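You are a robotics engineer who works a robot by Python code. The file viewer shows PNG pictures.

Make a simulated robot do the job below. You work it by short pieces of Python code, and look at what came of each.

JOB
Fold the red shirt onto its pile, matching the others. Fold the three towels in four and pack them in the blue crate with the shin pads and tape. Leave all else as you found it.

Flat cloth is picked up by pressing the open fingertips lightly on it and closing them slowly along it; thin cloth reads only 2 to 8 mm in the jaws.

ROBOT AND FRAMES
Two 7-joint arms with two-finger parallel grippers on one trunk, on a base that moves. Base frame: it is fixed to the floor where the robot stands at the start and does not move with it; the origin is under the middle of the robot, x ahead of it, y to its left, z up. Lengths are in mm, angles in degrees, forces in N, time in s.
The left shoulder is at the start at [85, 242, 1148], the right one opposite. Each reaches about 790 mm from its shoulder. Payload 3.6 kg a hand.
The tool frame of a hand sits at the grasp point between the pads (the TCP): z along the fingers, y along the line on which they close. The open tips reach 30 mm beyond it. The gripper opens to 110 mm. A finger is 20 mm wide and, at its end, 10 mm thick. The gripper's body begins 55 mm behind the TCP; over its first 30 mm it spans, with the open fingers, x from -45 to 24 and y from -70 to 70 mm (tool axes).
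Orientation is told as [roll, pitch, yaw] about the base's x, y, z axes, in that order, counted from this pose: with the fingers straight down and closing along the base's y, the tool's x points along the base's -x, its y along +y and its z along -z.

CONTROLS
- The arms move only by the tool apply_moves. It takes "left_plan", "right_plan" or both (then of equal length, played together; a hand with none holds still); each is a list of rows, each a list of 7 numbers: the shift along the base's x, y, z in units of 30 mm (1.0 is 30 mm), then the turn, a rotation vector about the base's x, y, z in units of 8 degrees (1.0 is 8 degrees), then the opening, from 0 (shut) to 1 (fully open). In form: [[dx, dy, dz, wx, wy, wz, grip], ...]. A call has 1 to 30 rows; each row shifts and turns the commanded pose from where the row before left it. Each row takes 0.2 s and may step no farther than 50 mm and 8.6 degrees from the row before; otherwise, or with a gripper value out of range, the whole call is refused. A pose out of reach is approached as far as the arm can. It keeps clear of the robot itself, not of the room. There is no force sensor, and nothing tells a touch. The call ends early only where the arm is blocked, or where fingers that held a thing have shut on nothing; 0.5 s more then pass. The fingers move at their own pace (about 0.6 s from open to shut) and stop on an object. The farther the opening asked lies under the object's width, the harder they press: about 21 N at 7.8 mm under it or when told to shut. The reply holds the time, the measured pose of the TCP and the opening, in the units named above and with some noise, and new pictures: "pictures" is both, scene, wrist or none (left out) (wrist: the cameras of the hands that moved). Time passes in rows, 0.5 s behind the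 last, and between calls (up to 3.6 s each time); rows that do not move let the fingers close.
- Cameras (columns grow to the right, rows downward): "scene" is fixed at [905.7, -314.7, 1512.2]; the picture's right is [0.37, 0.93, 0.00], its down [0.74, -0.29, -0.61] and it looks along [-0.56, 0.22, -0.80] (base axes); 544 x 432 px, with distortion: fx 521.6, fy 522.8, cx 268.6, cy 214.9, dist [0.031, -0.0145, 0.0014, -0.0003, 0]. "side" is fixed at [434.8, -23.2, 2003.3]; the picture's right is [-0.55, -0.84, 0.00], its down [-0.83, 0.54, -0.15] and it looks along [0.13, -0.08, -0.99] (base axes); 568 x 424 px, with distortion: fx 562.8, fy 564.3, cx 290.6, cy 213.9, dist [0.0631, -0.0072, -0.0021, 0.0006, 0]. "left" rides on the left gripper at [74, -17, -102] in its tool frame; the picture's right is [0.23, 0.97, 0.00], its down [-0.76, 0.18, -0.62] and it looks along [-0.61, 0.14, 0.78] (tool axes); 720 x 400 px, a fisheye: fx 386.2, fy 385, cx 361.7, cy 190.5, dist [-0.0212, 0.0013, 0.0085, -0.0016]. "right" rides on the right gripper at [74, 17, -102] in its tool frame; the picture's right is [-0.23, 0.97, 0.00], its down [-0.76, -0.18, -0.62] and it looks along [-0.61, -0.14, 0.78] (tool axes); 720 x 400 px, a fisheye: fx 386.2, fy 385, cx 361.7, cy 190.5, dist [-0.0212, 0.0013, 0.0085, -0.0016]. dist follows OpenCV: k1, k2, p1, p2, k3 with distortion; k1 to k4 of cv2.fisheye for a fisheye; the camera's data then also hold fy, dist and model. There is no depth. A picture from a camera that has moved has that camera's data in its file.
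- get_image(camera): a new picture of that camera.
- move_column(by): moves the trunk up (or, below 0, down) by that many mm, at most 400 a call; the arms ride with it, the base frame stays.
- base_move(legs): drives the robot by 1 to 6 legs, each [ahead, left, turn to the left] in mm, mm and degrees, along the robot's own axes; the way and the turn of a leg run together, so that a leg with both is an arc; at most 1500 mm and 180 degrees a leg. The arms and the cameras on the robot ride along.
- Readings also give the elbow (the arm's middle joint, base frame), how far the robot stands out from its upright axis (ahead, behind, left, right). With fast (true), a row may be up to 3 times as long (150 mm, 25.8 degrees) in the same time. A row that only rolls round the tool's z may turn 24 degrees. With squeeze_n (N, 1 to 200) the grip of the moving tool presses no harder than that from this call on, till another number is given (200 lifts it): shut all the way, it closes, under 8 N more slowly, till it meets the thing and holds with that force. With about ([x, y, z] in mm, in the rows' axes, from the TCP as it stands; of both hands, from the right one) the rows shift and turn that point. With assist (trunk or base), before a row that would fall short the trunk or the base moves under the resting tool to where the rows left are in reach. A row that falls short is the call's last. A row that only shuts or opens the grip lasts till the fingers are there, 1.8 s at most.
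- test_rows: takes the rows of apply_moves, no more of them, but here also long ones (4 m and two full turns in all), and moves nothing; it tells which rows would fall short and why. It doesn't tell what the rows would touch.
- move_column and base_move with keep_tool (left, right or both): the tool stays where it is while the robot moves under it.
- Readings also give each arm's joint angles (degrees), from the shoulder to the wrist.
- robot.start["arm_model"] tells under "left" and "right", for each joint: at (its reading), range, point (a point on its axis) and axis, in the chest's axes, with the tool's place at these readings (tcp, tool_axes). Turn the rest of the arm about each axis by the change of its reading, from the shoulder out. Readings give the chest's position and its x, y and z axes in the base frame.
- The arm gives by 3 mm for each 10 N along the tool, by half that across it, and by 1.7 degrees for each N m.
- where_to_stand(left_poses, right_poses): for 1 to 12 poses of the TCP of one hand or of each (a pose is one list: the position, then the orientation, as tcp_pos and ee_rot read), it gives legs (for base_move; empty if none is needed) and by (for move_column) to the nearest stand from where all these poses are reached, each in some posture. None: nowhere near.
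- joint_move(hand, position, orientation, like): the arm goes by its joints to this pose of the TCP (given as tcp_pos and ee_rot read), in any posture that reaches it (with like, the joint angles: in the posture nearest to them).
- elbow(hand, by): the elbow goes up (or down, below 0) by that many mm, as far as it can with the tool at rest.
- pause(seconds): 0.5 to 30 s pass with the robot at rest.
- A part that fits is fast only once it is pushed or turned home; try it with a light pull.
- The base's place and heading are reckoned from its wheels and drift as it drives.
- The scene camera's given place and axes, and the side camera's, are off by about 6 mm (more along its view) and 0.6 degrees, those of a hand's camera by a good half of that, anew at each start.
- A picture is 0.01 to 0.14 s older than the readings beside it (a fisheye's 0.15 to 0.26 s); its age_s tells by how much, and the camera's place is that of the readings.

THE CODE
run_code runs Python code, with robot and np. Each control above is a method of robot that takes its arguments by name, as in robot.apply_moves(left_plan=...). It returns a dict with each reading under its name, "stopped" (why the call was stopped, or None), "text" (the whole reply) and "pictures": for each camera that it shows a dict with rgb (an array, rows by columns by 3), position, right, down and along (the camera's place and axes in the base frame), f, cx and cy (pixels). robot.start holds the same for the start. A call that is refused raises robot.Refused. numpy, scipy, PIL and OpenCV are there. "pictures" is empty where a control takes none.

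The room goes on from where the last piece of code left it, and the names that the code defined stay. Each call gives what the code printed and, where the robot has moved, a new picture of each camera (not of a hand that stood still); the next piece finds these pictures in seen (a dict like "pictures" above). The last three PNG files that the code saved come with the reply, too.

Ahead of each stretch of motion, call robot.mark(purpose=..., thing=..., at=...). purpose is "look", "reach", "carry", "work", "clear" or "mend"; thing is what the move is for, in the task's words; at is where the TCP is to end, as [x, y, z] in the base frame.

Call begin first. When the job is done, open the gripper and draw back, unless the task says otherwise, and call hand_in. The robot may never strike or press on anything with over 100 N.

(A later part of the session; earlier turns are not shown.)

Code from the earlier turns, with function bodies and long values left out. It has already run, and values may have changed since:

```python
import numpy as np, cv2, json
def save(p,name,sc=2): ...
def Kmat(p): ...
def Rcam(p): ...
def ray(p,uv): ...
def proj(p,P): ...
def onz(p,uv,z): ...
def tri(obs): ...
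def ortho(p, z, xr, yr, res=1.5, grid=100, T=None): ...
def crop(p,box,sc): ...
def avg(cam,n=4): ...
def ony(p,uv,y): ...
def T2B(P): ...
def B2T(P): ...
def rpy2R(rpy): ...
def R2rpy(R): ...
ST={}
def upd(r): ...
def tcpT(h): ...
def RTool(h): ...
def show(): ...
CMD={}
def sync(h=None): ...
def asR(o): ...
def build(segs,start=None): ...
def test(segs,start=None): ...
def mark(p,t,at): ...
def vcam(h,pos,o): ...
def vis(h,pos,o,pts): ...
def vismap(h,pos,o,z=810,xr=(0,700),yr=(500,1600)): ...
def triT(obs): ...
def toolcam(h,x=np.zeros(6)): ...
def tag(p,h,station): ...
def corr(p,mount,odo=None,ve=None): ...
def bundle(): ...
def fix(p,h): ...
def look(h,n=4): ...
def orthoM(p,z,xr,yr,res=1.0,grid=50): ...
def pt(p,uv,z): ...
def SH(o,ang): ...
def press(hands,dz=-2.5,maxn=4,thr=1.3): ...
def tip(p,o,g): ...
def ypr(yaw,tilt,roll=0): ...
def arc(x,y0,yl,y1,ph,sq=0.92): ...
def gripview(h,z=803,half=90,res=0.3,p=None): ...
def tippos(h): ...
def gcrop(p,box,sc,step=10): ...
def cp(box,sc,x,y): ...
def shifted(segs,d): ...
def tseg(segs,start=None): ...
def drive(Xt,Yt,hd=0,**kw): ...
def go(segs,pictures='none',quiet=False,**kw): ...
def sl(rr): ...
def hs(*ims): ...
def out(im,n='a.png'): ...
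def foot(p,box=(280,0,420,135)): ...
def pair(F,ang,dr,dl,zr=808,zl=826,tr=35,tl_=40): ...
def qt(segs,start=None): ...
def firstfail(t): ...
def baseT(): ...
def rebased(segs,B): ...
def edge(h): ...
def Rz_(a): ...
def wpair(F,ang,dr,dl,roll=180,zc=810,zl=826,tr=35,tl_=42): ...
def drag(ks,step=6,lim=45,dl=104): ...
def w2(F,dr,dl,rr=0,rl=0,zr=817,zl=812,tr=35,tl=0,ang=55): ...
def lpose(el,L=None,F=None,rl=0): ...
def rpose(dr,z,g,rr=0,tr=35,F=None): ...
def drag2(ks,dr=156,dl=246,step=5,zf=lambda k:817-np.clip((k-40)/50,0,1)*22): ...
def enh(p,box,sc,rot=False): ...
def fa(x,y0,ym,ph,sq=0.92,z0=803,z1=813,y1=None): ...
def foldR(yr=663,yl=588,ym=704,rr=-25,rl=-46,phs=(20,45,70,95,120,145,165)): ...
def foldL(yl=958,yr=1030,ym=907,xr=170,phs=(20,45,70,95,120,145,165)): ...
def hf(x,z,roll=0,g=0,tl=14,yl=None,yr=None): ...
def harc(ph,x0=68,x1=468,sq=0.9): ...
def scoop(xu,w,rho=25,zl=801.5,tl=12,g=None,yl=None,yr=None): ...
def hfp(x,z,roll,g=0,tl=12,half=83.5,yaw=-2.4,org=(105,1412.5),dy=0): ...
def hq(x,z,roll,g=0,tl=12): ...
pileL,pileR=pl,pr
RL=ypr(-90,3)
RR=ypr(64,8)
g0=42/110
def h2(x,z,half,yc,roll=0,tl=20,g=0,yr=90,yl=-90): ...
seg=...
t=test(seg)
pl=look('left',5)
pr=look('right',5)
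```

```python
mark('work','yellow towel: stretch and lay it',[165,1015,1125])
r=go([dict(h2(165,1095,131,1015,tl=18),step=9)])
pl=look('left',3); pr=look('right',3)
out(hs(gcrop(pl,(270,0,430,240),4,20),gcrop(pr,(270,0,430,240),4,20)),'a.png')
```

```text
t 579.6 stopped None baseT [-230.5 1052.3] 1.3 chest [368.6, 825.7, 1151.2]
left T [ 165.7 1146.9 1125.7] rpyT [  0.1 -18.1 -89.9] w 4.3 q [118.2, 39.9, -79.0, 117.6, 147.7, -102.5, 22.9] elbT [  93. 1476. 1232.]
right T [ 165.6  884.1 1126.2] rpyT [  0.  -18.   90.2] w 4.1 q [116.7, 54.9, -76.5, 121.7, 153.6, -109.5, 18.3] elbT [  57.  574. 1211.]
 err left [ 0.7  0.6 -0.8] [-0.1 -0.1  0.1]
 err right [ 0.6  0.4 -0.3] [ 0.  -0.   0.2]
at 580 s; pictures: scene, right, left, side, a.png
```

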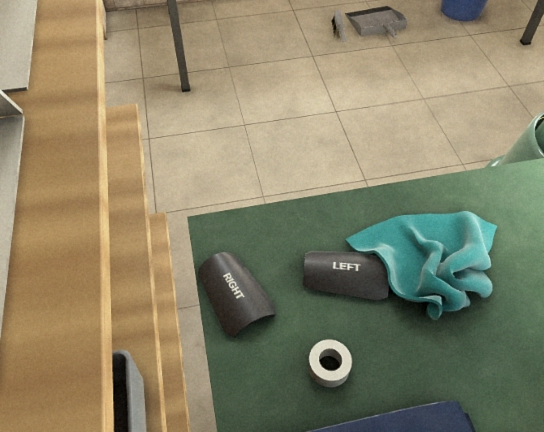

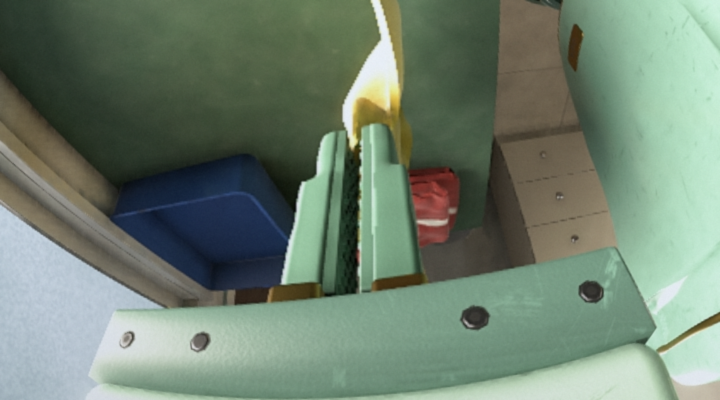

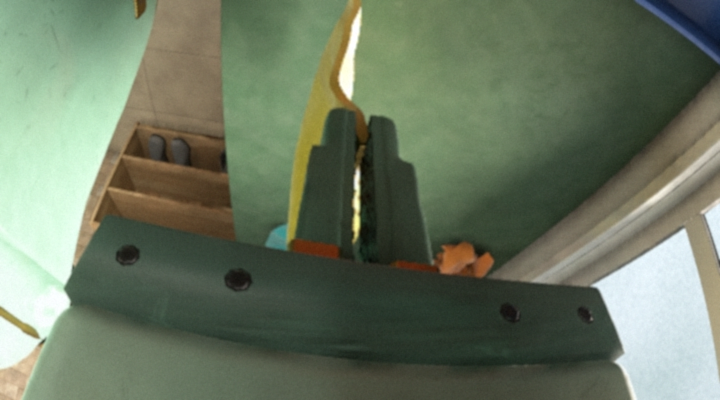

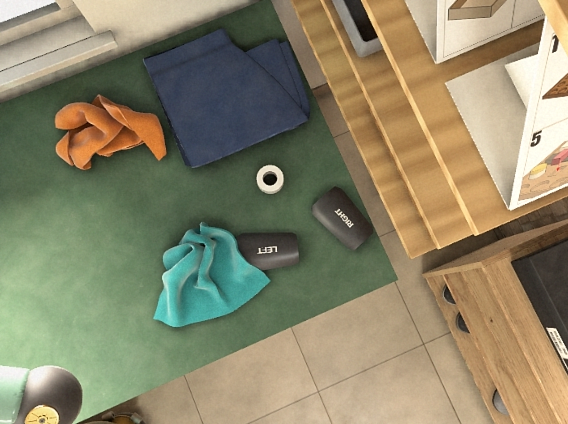

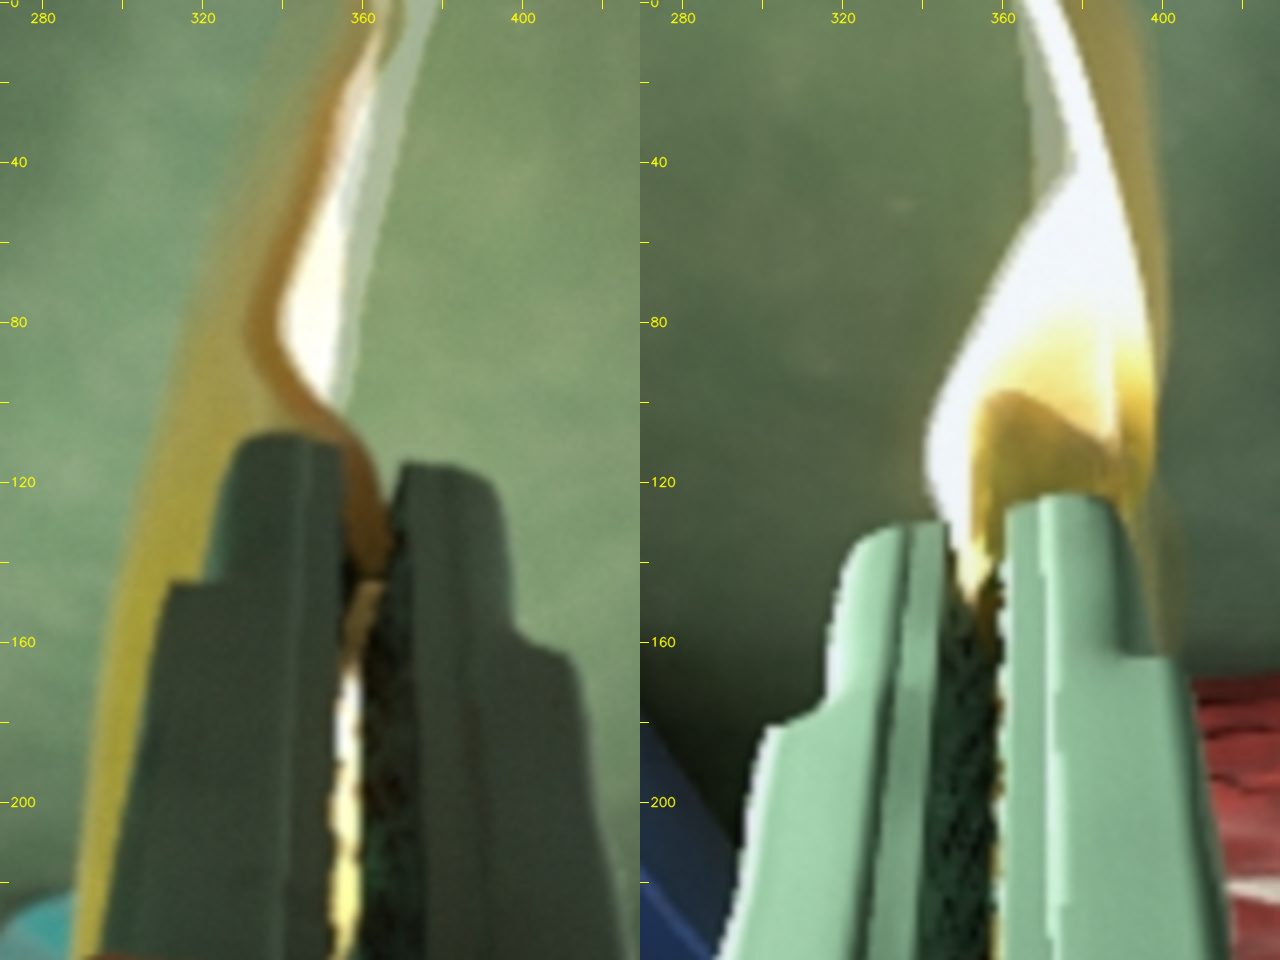

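```python
YC=1015; HF=132
seg=[dict(h2(168,1072,HF,YC,0,16),step=12),dict(h2(200,1045,HF,YC,0,15),step=16),dict(h2(300,962,HF,YC,4,14),step=20),dict(h2(405,878,HF,YC,10,14),step=20),
     dict(h2(375,905,HF,YC,10,14),step=16),dict(h2(330,916,HF,YC,14,14),step=18),dict(h2(285,898,HF,YC,20,14),step=18),dict(h2(250,866,HF,YC,24,14),step=16)]
fin=[dict(h2(208,818,HF,YC,35,14),step=12),dict(h2(175,835,HF,YC,35,14),step=12)]
t=test(seg+fin)
if 'every row' in t:
    mark('work','yellow towel: fold in half',[238,1015,893])
    r=go(seg)
    pl=look('left',3); pr=look('right',3)
    a=orthoM(pl,804,(100,450),(1000,1250),0.6,50); b=orthoM(pr,804,(100,450),(780,1030),0.6,50)
    out(hs(a,b),'b.png')
```

```text
42 rows: right hand would fall short: row 21 (row 21: joint 4 at its end (1 is at the shoulder); short by 8.0 mm and 0.0 degrees; the last pose is in reach with the trunk moved by 50.0 mm; with assist the robot looks for a place from which the rows are in reach)
at 583 s; pictures: scene, side
```

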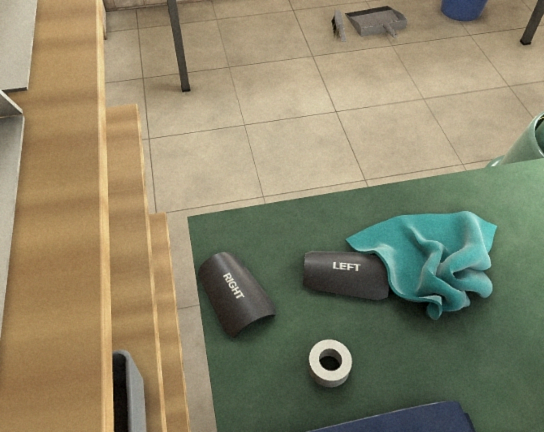

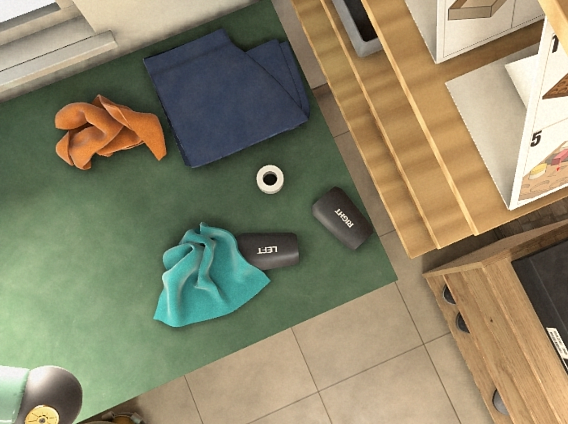

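```python
seg=[dict(h2(183,1074,HF,YC,0,16),step=12),dict(h2(215,1045,HF,YC,0,15),step=16),dict(h2(315,962,HF,YC,5,14),step=20),dict(h2(420,878,HF,YC,13,14),step=20),
     dict(h2(390,905,HF,YC,12,14),step=16),dict(h2(345,916,HF,YC,14,14),step=18),dict(h2(300,898,HF,YC,20,14),step=18),dict(h2(265,866,HF,YC,24,14),step=16)]
fin=[dict(h2(220,818,HF,YC,35,14),step=12),dict(h2(192,835,HF,YC,33,14),step=12)]
t=test(seg+fin)
if 'every row' in t:
    mark('work','yellow towel: fold in half',[253,1015,893])
    r=go(seg)
    pl=look('left',3); pr=look('right',3)
    a=orthoM(pl,804,(100,450),(1000,1250),0.6,50); b=orthoM(pr,804,(100,450),(780,1030),0.6,50)
    out(hs(a,b),'b.png')
```

```text
42 rows: every row is in reach
t 590.7 stopped None baseT [-230.5 1052.3] 1.3 chest [367.9, 825.4, 1151.9]
left T [ 253.3 1144.6  893.4] rpyT [ 23.9 -14.  -90.1] w 4.3 q [83.9, 38.0, -88.3, 119.8, 77.3, -86.4, 22.4] elbT [ 102. 1466. 1075.]
right T [252.8 884.  894.2] rpyT [-23.9 -14.   89.9] w 3.8 q [77.1, 53.8, -80.5, 125.3, 77.9, -83.4, 11.9] elbT [  56.  578. 1071.]
 err left [ 0.5 -0.1 -1.4] [ 0.   0.1 -0.1]
 err right [-0.  -1.3 -0.6] [ 0.   0.1 -0.1]
at 591 s; pictures: scene, right, left, side, b.png
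```

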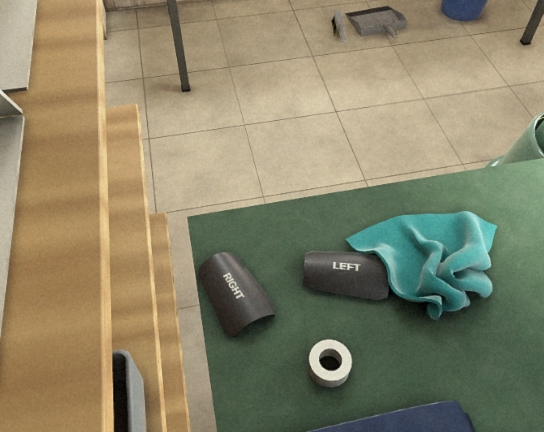

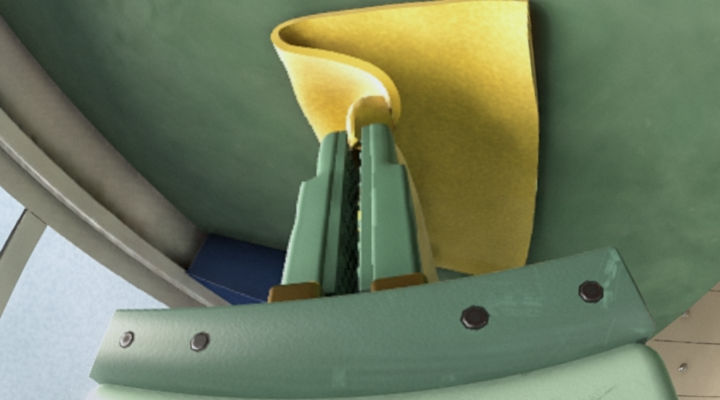

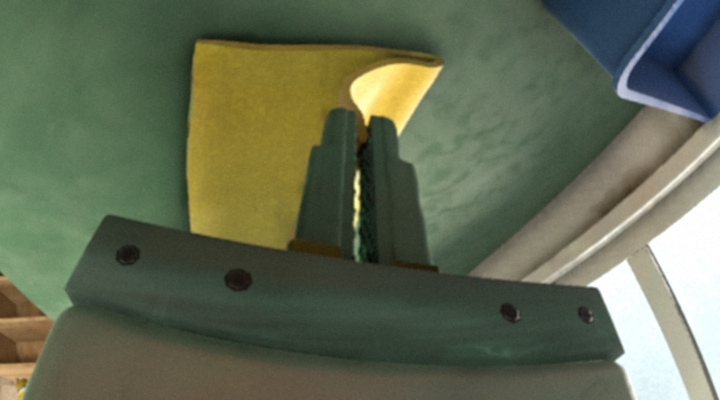

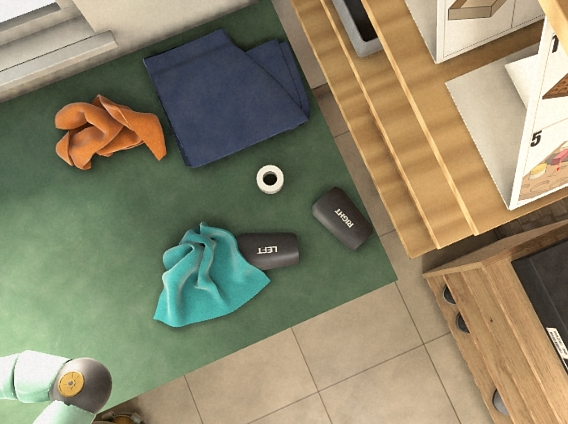

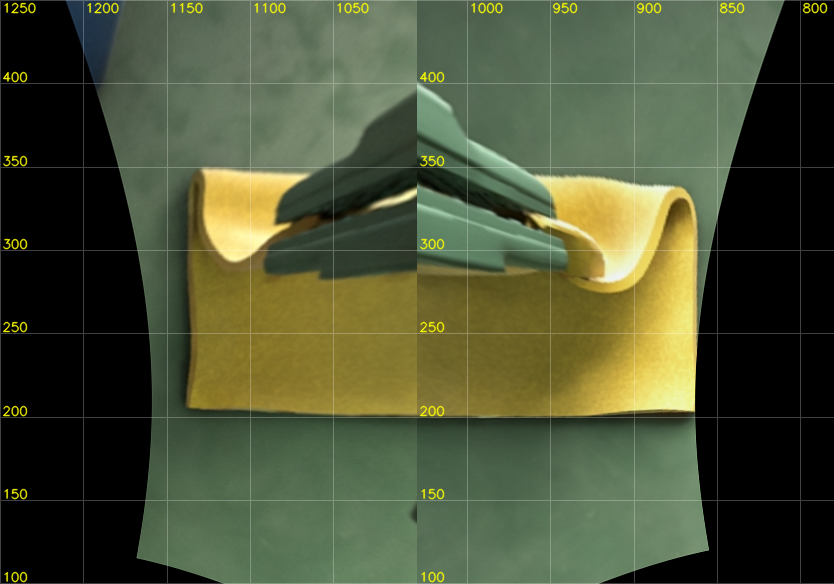

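```python
YC=1010
fin=[dict(h2(232,836,HF,YC,31,14),step=12),dict(h2(212,817,HF,YC,36,14),step=8)]
t=test(fin+[dict(h2(190,832,HF+6,YC,33,14),step=12)])
if 'every row' in t:
    r=go(fin)
    pl=look('left',3); pr=look('right',3)
    a=orthoM(pl,808,(100,450),(1000,1250),0.6,50); b=orthoM(pr,808,(100,450),(780,1030),0.6,50)
    out(hs(a,b),'b.png')
```

```text
12 rows: every row is in reach
t 593.0 stopped None baseT [-230.5 1052.3] 1.3 chest [367.9, 825.6, 1151.9]
left T [ 194.6 1138.8  841.7] rpyT [ 36.  -14.2 -90. ] w 4.3 q [71.0, 37.7, -95.4, 131.0, 48.1, -95.1, 41.5] elbT [  78. 1465. 1016.]
right T [194.9 879.7 843.8] rpyT [-36.1 -13.8  90.3] w 4.1 q [61.1, 57.8, -85.1, 137.4, 43.0, -83.1, 26.7] elbT [  13.  564. 1030.]
 err left [ 0.2 -0.1 -1.1] [-0.2  0.  -0. ]
 err right [ 0.5 -1.3  1. ] [-0.2 -0.1  0.3]
at 593 s; pictures: scene, right, left, side, b.png
```

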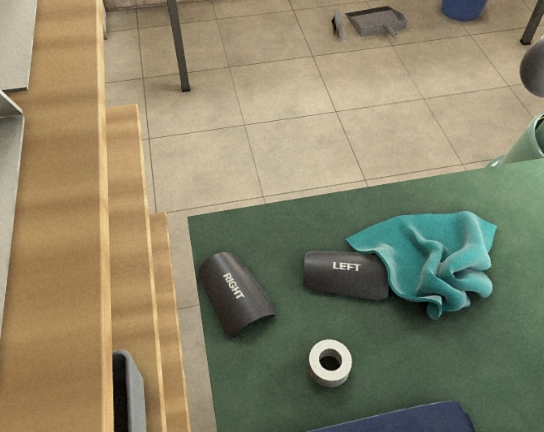

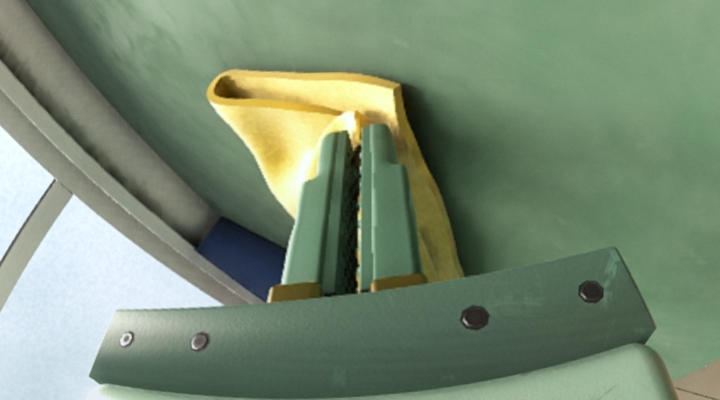

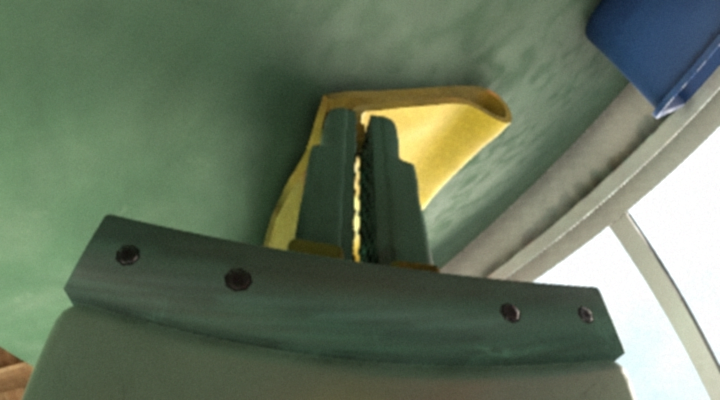

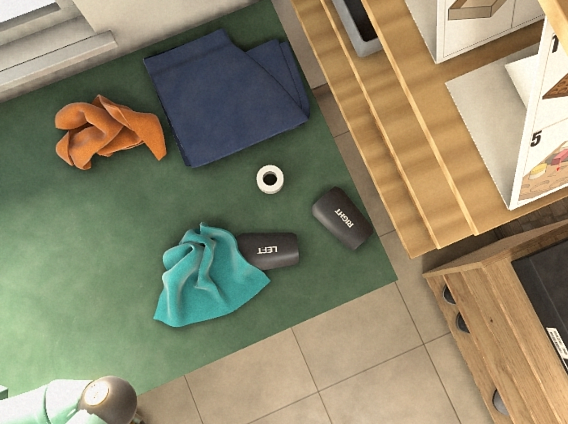

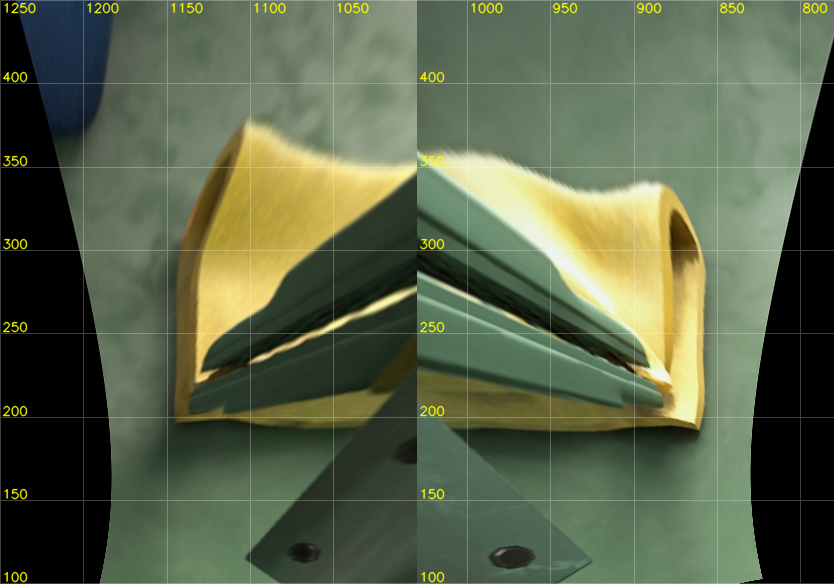

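```python
seg=[dict(h2(211,819,HF,YC,36,14,g=0.16),n=3),dict(h2(192,834,HF+6,YC,32,14,g=0.16),step=10),
     dict(left=tip([200,1135,890],ypr(-105,10,14),0.4),right=tip([185,865,880],ypr(85,14,-14),0.4),step=25),
     dict(left=tip([268,1020,940],ypr(-180,0),0.5),right=tip([170,830,930],ypr(70,18,0),1.0),step=25)]
t=test(seg)
if 'every row' in t:
    mark('clear','yellow towel, folded in half',[200,1000,915])
    r=go(seg[:3],quiet=True)
    mark('reach','middle of the yellow towel',[268,1020,970])
    r=go(seg[3:])
    pl=look('left',3); pr=look('right',3)
    a=orthoM(pl,812,(150,400),(820,1180),0.6,50); b=orthoM(pr,812,(150,400),(820,1180),0.6,50)
    out(np.vstack([a,b]),'b.png')
```

```text
20 rows: every row is in reach
t 598.3 stopped None baseT [-230.5 1052.3] 1.3 chest [367.9, 825.6, 1151.9]
left T [ 267.6 1020.6  968.9] rpyT [   0.2   -0.4 -179.8] w 53.3 q [97.1, 3.8, -83.5, 79.9, 125.5, -117.5, -65.5] elbT [ 164. 1290. 1134.]
right T [170.2 827.7 961.7] rpyT [  0.1 -17.9  69.9] w 109.7 q [85.3, 69.9, -74.3, 133.3, 116.5, -91.6, 20.7] elbT [  -4.  528. 1121.]
 err left [-0.4  0.6 -1.1] [-0.2  0.4  0.2]
 err right [ 0.3 -2.1  0.2] [-0.1  0.1 -0.1]
at 598 s; pictures: scene, right, left, side, b.png
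```

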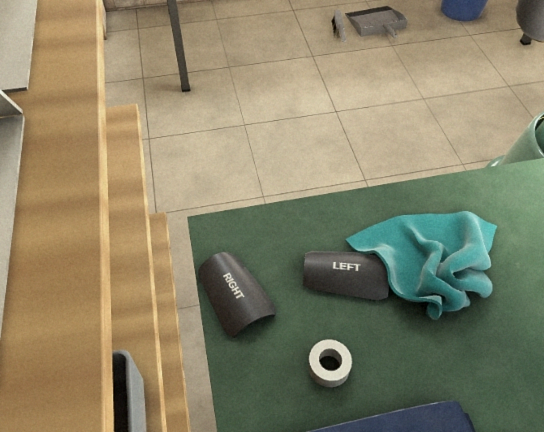

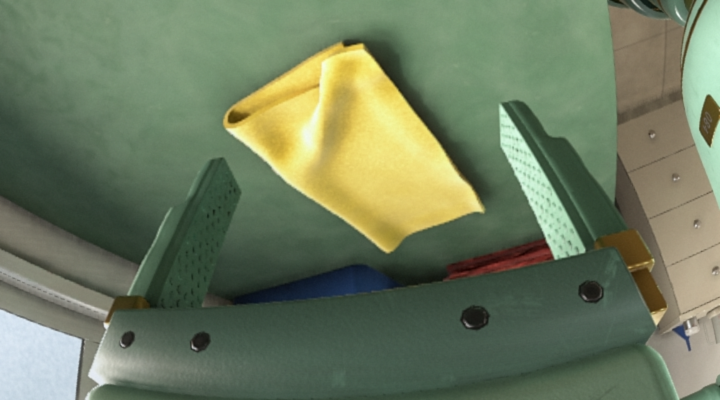

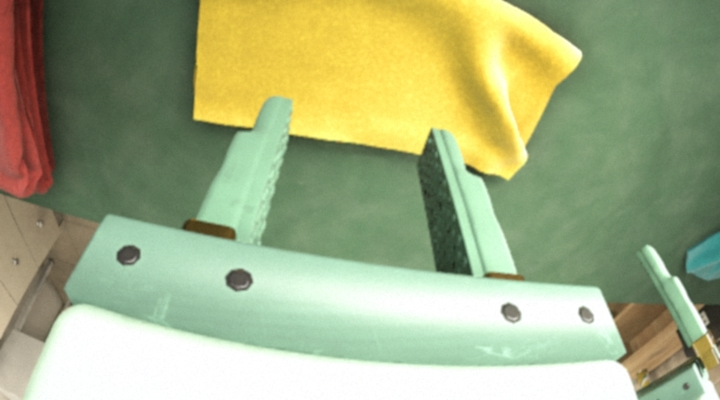

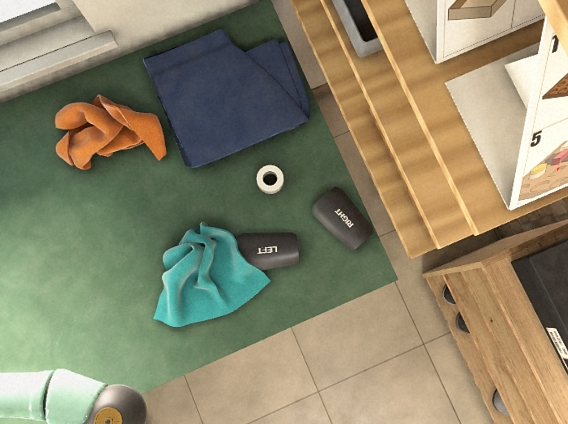

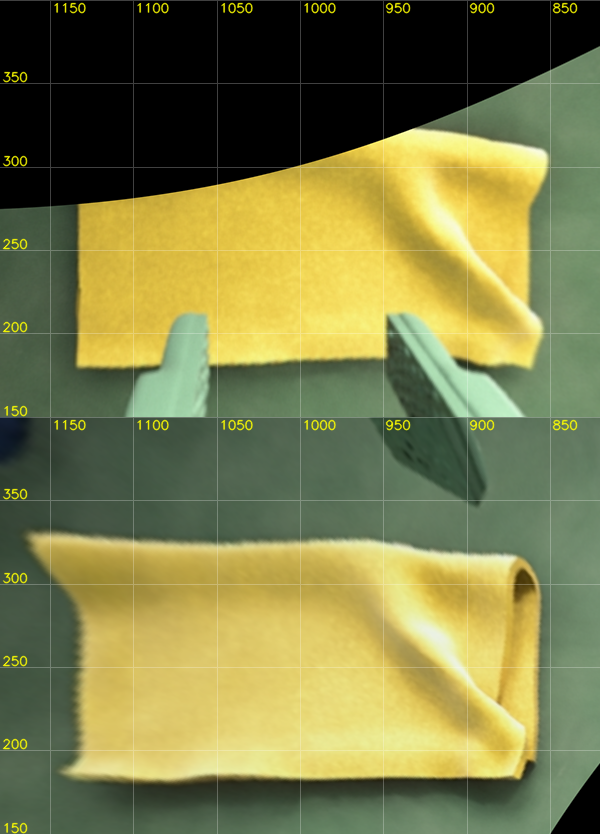

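```python
RL=ypr(-180,0); g0=58/110
seg=[dict(left=tip([258,998,830],RL,g0),step=30),dict(left=tip([258,998,810],RL,g0),step=12),dict(left=tip([258,998,803],RL,g0),n=2),dict(left=(None,None,g0),n=1)]
r=go(seg)
r=go([dict(left=(None,None,0),n=8),dict(left=(None,None,0),n=1)])
mark('work','yellow towel: second fold',[258,998,865])
r=go([dict(left=tip([258,998,835],RL,0),step=10)])
pr=look('right',3); out(gcrop(pr,(200,20,520,270),3,20),'a.png')
```

```text
t 600.2 stopped None baseT [-230.6 1052.3] 1.3 chest [366.6, 825.9, 1152.2]
left T [257.6 998.4 837.1] rpyT [   0.2    0.  -179.9] w 56.2 q [81.2, -0.7, -86.7, 73.2, 104.3, -106.1, -73.5] elbT [ 147. 1265. 1048.]
right T [169.5 827.9 962.3] rpyT [ -0.1 -18.   70. ] w 109.7 q [85.2, 69.9, -74.3, 133.2, 116.5, -91.5, 20.5] elbT [  -4.  529. 1122.]
 err left [-0.4  0.4  4.1] [-0.2 -0.   0.1]
t 603.6 stopped None baseT [-230.5 1052.3] 1.3 chest [367.1, 825.5, 1151.9]
left T [257.7 997.1 837. ] rpyT [  0.4  -0.2 179.9] w 12.0 q [81.1, -0.7, -86.5, 73.2, 104.4, -106.1, -73.8] elbT [ 147. 1265. 1047.]
right T [169.9 827.5 962.2] rpyT [  0. -18.  70.] w 109.7 q [85.3, 69.9, -74.3, 133.2, 116.5, -91.6, 20.5] elbT [  -4.  528. 1121.]
 err left [-0.3 -0.9  4. ] [-0.4  0.2 -0.1]
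t 604.9 stopped None baseT [-230.6 1052.3] 1.3 chest [367.9, 825.3, 1151.8]
left T [257.7 998.5 863.6] rpyT [  0.2  -0.4 179.9] w 11.0 q [84.2, -0.1, -86.0, 75.4, 108.8, -109.0, -71.1] elbT [ 152. 1268. 1064.]
right T [170.7 827.5 962.3] rpyT [  0. -18.  70.] w 109.7 q [85.3, 69.9, -74.3, 133.2, 116.6, -91.6, 20.5] elbT [  -4.  528. 1122.]
 err left [-0.3  0.5 -1.4] [-0.2  0.4 -0.1]
at 605 s; pictures: scene, left, side, a.png
```

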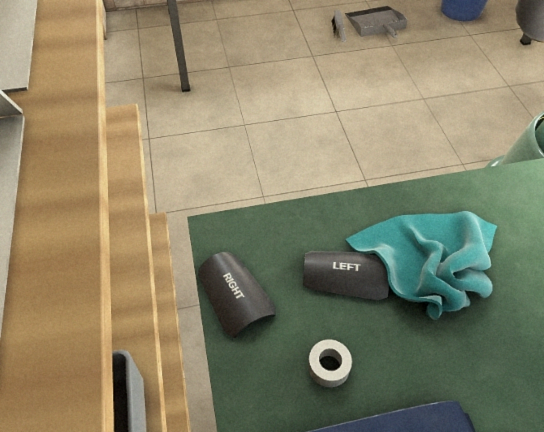

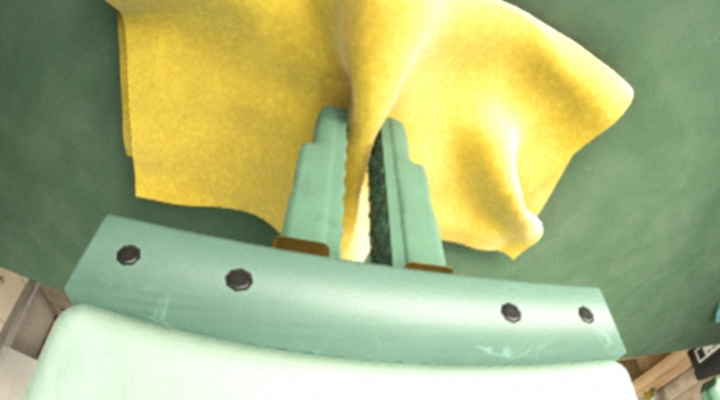

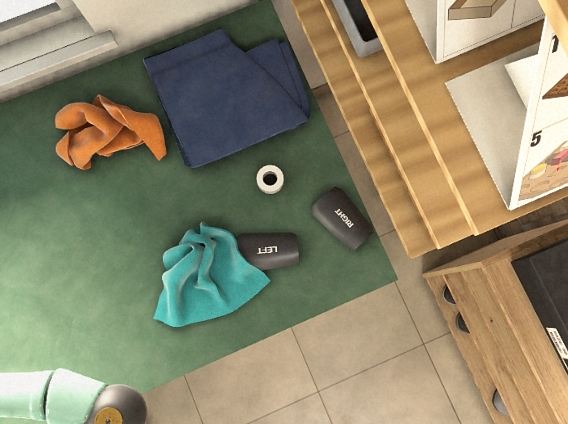

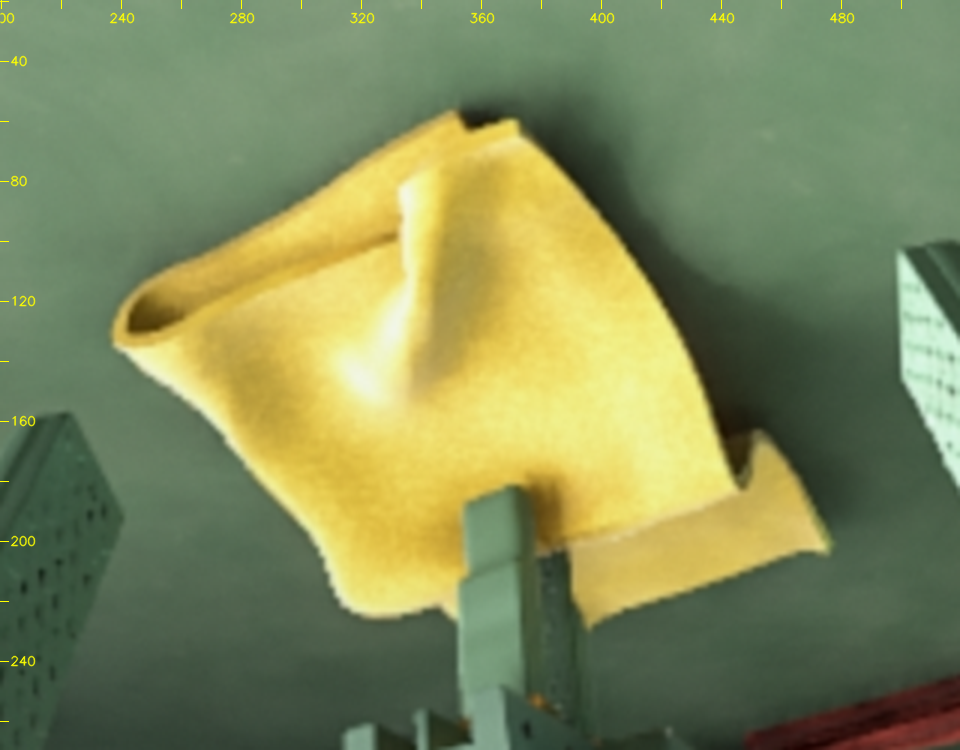

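```python
a=orthoM(pileL,885,(330,760),(1130,1620),0.9,50); b=orthoM(pileR,885,(330,760),(1130,1620),0.9,50)
out(hs(a,b),'a.png')
a=orthoM(pileL,803,(330,760),(1130,1620),0.9,50); b=orthoM(pileR,803,(330,760),(1130,1620),0.9,50)
out(hs(a,b),'b.png')
print(B2T(pileL['position']),B2T(pileR['position']))
```

```text
[ 120.89080702 1562.58180953 1167.79174414] [ 117.99161457 1225.89676722 1160.80725989]
at 605 s; pictures: a.png, b.png
```

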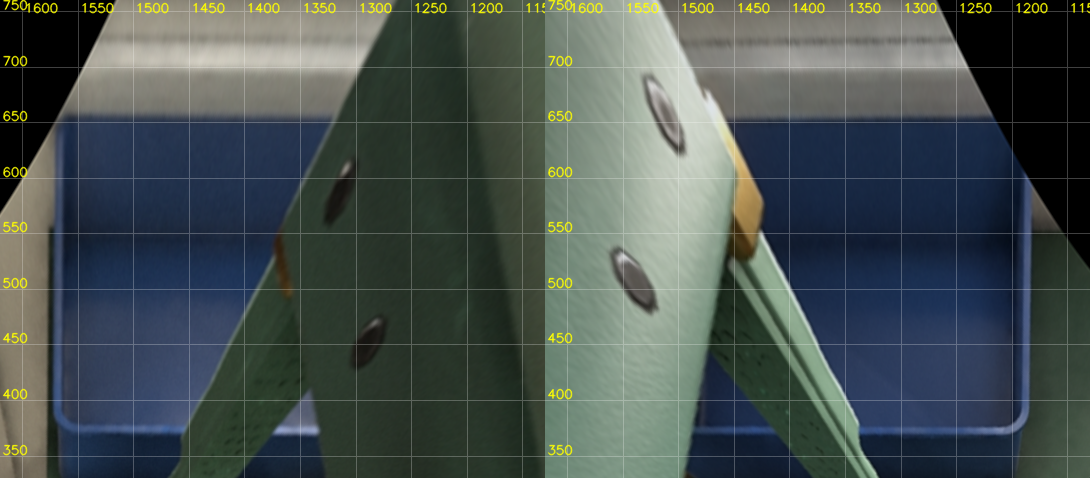

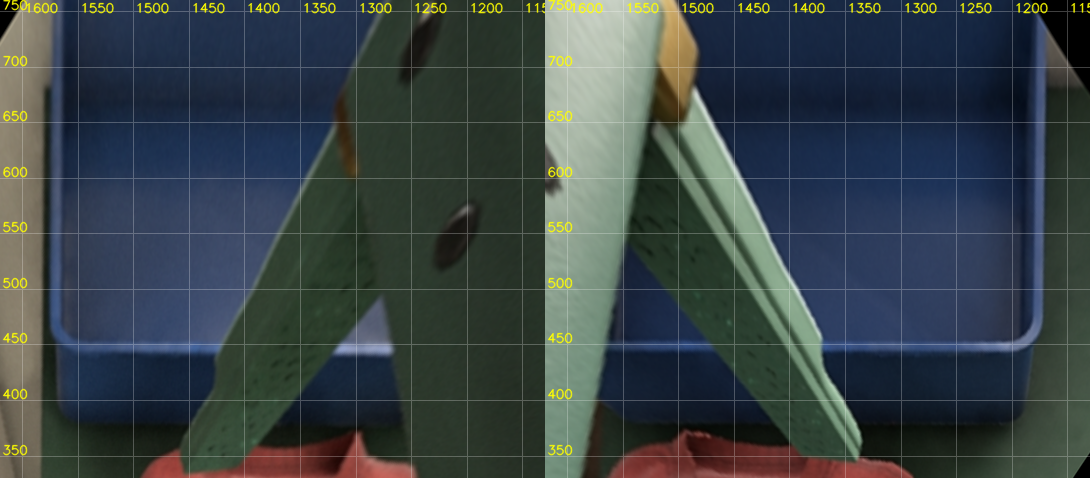

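```python
for k,v in ST.items():
    if k not in ('pictures','text','arm_model'): print(k,':',v)
print(ST.get('text','')[:1500])
```

```text
stopped : None
clock : 604.9
left_tcp_pos : [773.5, 701.3, 863.6]
left_ee_rot : [0.2, -0.4, 170.0]
left_gripper_width : 11.0
left_joint angles : [84.2, -0.1, -86.0, 75.4, 108.8, -109.0, -71.1]
left_elbow : [715.8, 984.9, 1063.8]
right_tcp_pos : [658.4, 547.8, 962.3]
right_ee_rot : [0.0, -18.0, 60.1]
right_gripper_width : 109.7
right_joint angles : [85.3, 69.9, -74.3, 133.2, 116.6, -91.6, 20.5]
right_elbow : [434.9, 283.0, 1122.1]
trunk travel left (down, up) : [-264.0, 499.0]
robot x, y, heading : [301.8, 838.3, -8.6]
stands out : [590.0, 330.0, 300.0, 590.0]
chest position : [367.9, 825.3, 1151.8]
chest axes : [[0.9716, -0.1524, -0.181], [0.155, 0.9879, 0.0001], [0.1788, -0.0282, 0.9835]]
left joints allow a turn about the tool's z of : [100.0, -280.0]
right joints allow a turn about the tool's z of : [150.0, -200.0]
left hand out of reach, approached as far as the arm can : row 2 (row 2: the arm would meet the other arm; short by 6.0 mm and 0.0 degrees)
stopped in row 17 (left hand) : the held thing left the tool; the commanded pose is now the measured one
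stopped in row 19 (right hand) : the held thing left the tool; the commanded pose is now the measured one
cut short : leg 1
stopped in row 3 (right hand) : the arm was blocked; the commanded pose is now the measured one
stopped in row 4 (right hand) : the arm was blocked; the commanded pose is now the measured one
stopped in row 6 (right hand) : the arm was blocked; the commanded pose is now the measured one
at 605 s; pictures: none, as the robot has not moved
```

```python
def cl(y,z,roll,g=0,x=460,tl=-5): return dict(left=tip([x,y,z],ypr(-180,tl,-roll),g))
def cratepath(y_end,x=460,tl=-5,zf=805,L=112):
    y0=y_end-12
    return [dict(cl(y0-10,1015,8,x=x,tl=tl),step=35),dict(cl(y0,zf+L+20,5,x=x,tl=tl),step=25),dict(cl(y0-12,zf+L-4,10,x=x,tl=tl),step=12),dict(cl(y0-58,zf+L-52,24,x=x,tl=tl),step=14),dict(cl(y_end-L-2,zf+24,38,x=x,tl=tl),step=12)]
lift=[dict(left=tip([262,1005,930],ypr(-180,0),0),step=25),dict(left=tip([270,1020,1015],ypr(-180,0),0),right=tip([130,830,960],ypr(62,35,0),1.0),step=25)]
t=test(lift)
if 'every row' in t:
    mark('carry','yellow towel to the crate',[270,1020,1045])
    r=go(lift)
    pl=look('left',3); pr=look('right',3)
for B in ((-192,1160,0),(-200,1160,0)):
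    for tl in (-3,-8):
        print(B,tl,qt(rebased(cratepath(1548,tl=tl),B))[:300])
```

```text
8 rows: right hand would fall short: row 8 (row 8: joint 4 at its end (1 is at the shoulder); short by 11.0 mm and 4.0 degrees; the last pose is in reach with the trunk moved by 50.0 mm; with assist the robot looks for a place from which the rows are in reach)
(-192, 1160, 0) -3 every row is in reach
(-192, 1160, 0) -8 every row is in reach
(-200, 1160, 0) -3 every row is in reach
(-200, 1160, 0) -8 every row is in reach
at 605 s; pictures: scene, side
```

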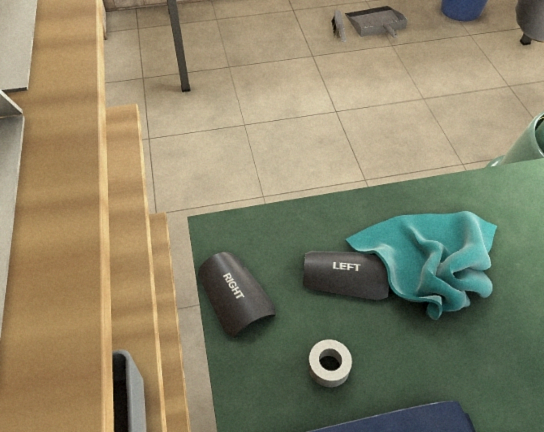

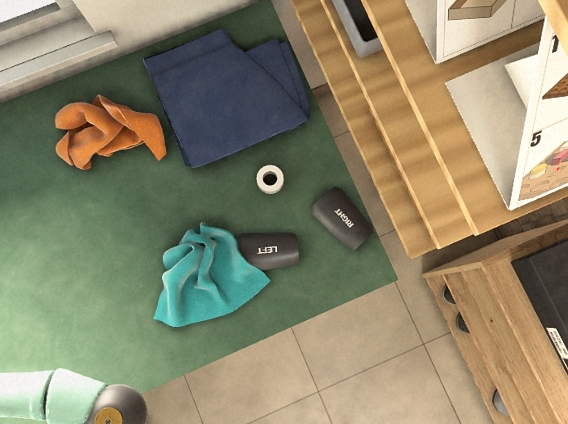

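```python
mark('carry','yellow towel to the crate',[270,1020,965])
r=go([dict(left=tip([266,1012,935],ypr(-180,0),0),step=22)])
pl=look('left',3); pr=look('right',3)
out(gcrop(pr,(230,80,520,300),3,20),'a.png')
```

```text
t 606.4 stopped None baseT [-230.6 1052.3] 1.3 chest [368.0, 825.2, 1151.8]
left T [ 266.2 1011.7  964.1] rpyT [  0.2  -0.5 179.9] w 10.8 q [96.3, 2.3, -83.4, 78.6, 124.6, -117.3, -65.8] elbT [ 164. 1282. 1130.]
right T [170.8 827.4 962.1] rpyT [  0. -18.  70.] w 109.7 q [85.3, 69.9, -74.3, 133.2, 116.6, -91.6, 20.5] elbT [  -4.  528. 1121.]
 err left [ 0.2 -0.3 -0.9] [-0.2  0.5 -0.1]
at 607 s; pictures: scene, left, side, a.png
```

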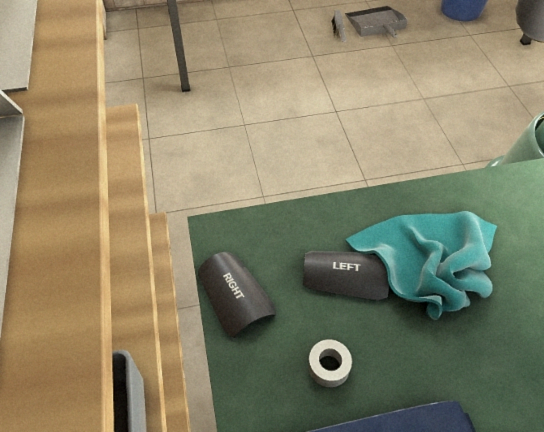

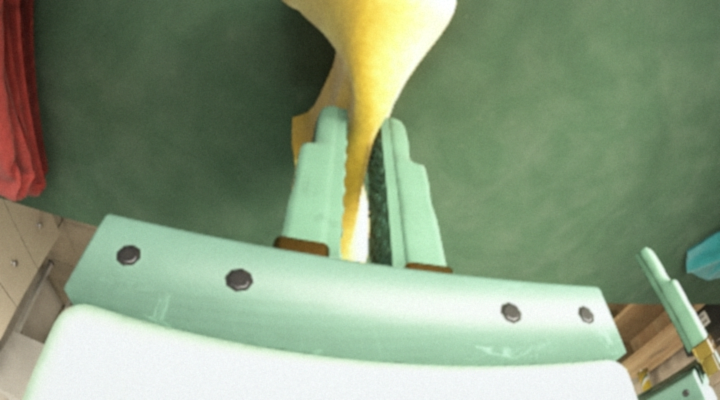

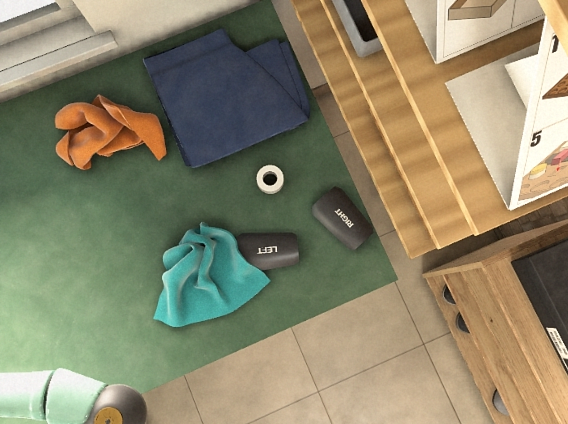

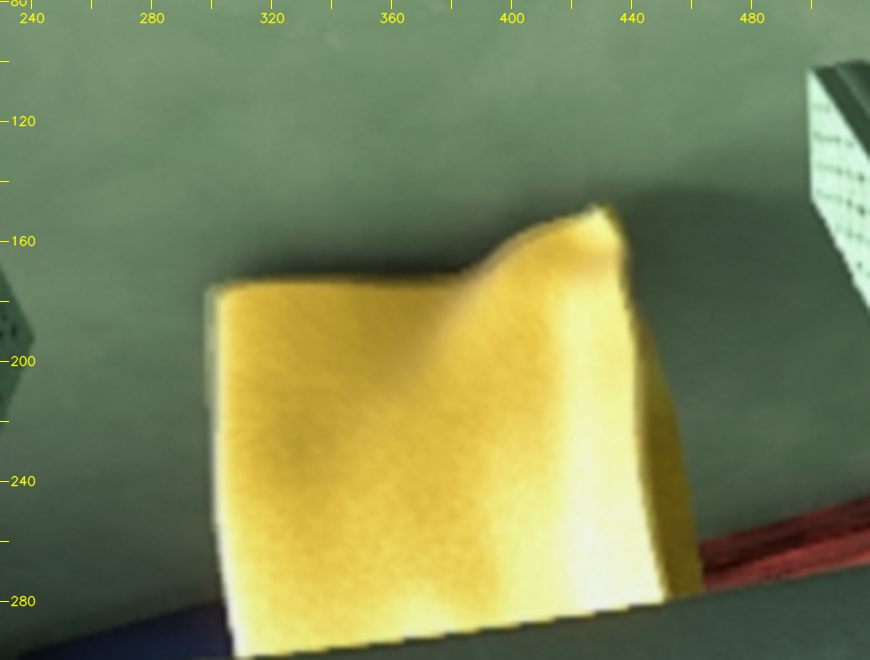

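```python
mark('carry','yellow towel to the crate',[460,1526,1045])
r=go([dict(left=tip([300,1080,1035],ypr(-180,-2),0),step=30)],quiet=True)
r=drive(-198,1160,0); CMD['left']=(tcpT('left'),RTool('left'),0.)
cp=cratepath(1548,tl=-3)
seg=[dict(cl(1330,1035,4,x=440,tl=-3),step=35),cp[0]]
t=test(seg+cp[1:])
if 'every row' in t:
    r=go(seg)
    pl=look('left',3)
    a=orthoM(pl,879,(300,700),(1250,1700),0.8,50); b=orthoM(pl,805,(300,700),(1250,1700),0.8,50)
    out(hs(a,b),'b.png')
```

```text
t 610.4 stopped None baseT [-195.9 1152.5] -0.4 chest [420.1, 920.6, 1151.7]
left T [ 336.2 1172.8 1063.2] rpyT [1.000e-01 1.500e+00 1.786e+02] w 10.8 q [107.9, 10.9, -81.1, 78.2, 138.1, -125.9, -68.5] elbT [ 201. 1424. 1194.]
right T [200.  923.2 961.7] rpyT [  0.  -17.9  68.7] w 109.7 q [85.2, 69.9, -74.3, 133.3, 116.4, -91.6, 20.7] elbT [  18.  628. 1121.]
31 rows: every row is in reach
t 613.5 stopped None baseT [-196.  1152.1] -0.4 chest [419.5, 919.8, 1151.9]
left T [ 460.  1521.3 1044.1] rpyT [ -7.9   3.  179.8] w 10.8 q [100.5, 31.9, -68.1, 47.5, 114.8, -132.6, -119.7] elbT [ 172. 1534. 1160.]
right T [199.4 922.1 961.7] rpyT [  0.  -18.   68.7] w 109.7 q [85.2, 69.9, -74.3, 133.3, 116.4, -91.6, 20.6] elbT [  19.  627. 1121.]
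 err left [-0.4 -0.5 -0.7] [-0.1  0.  -0.2]
at 614 s; pictures: scene, right, left, side, b.png
```

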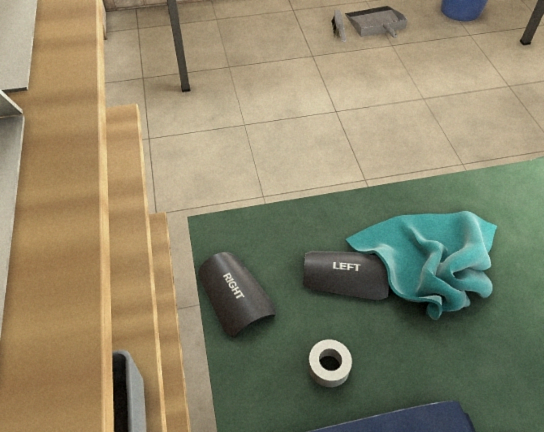

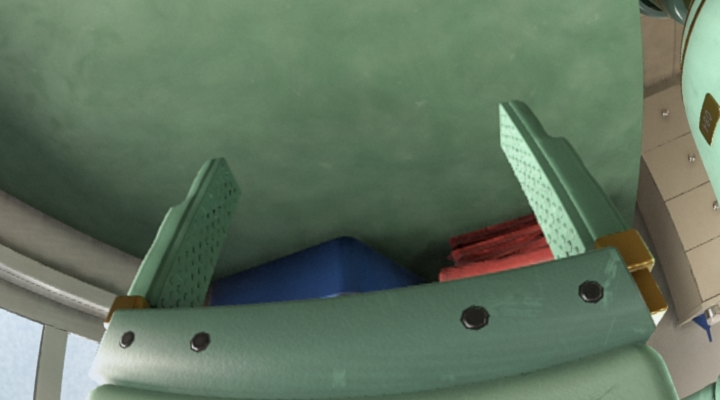

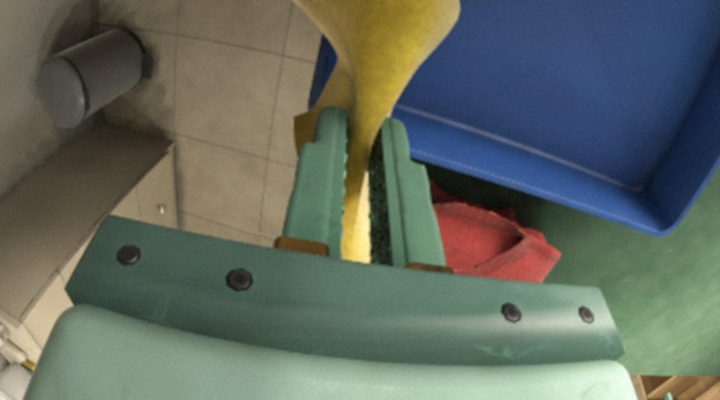

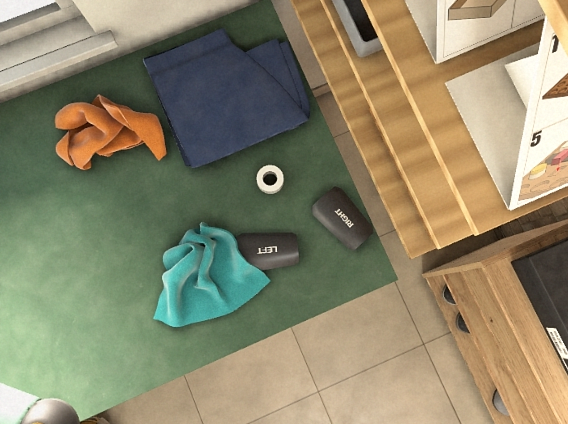

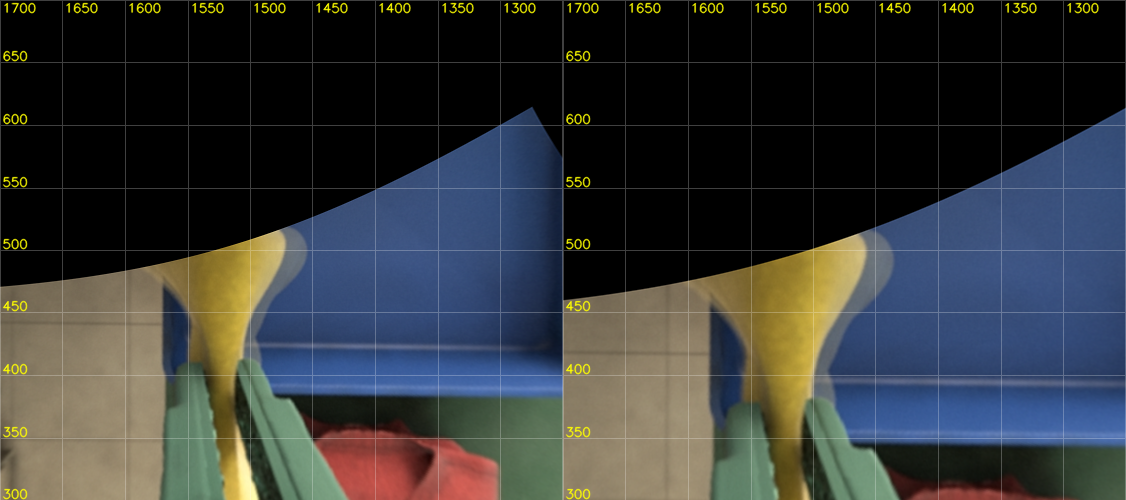

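```python
cp=cratepath(1534,x=476,tl=-5)
def craterel(y_end,x,tl=-5,zf=805,L=112):
    y=y_end-L-2
    return [dict(cl(y-1,zf+29,38,g=0.27,x=x,tl=tl),n=3),dict(cl(y-28,zf+48,36,g=0.27,x=x,tl=tl),step=10),dict(cl(y-45,zf+90,24,g=0.4,x=x,tl=tl),step=22)]
cr=craterel(1534,476)
t=test(cp[1:]+cr)
if 'every row' in t:
    r=go(cp[1:])
    pl=look('left',3)
```

```text
29 rows: every row is in reach
t 620.5 stopped None baseT [-196.  1152.1] -0.4 chest [419.5, 919.6, 1152.0]
left T [ 476.5 1400.6  853.1] rpyT [ -38.1    4.8 -179.9] w 10.8 q [85.3, -0.1, -86.0, 21.4, 79.3, -109.4, -116.5] elbT [ 193. 1364. 1070.]
right T [199.5 921.9 961.6] rpyT [  0.  -18.   68.7] w 109.7 q [85.2, 69.9, -74.3, 133.3, 116.4, -91.5, 20.6] elbT [  19.  627. 1121.]
 err left [-0.7 -1.   0.3] [0.1 0.2 0.1]
at 621 s; pictures: scene, left, side
```

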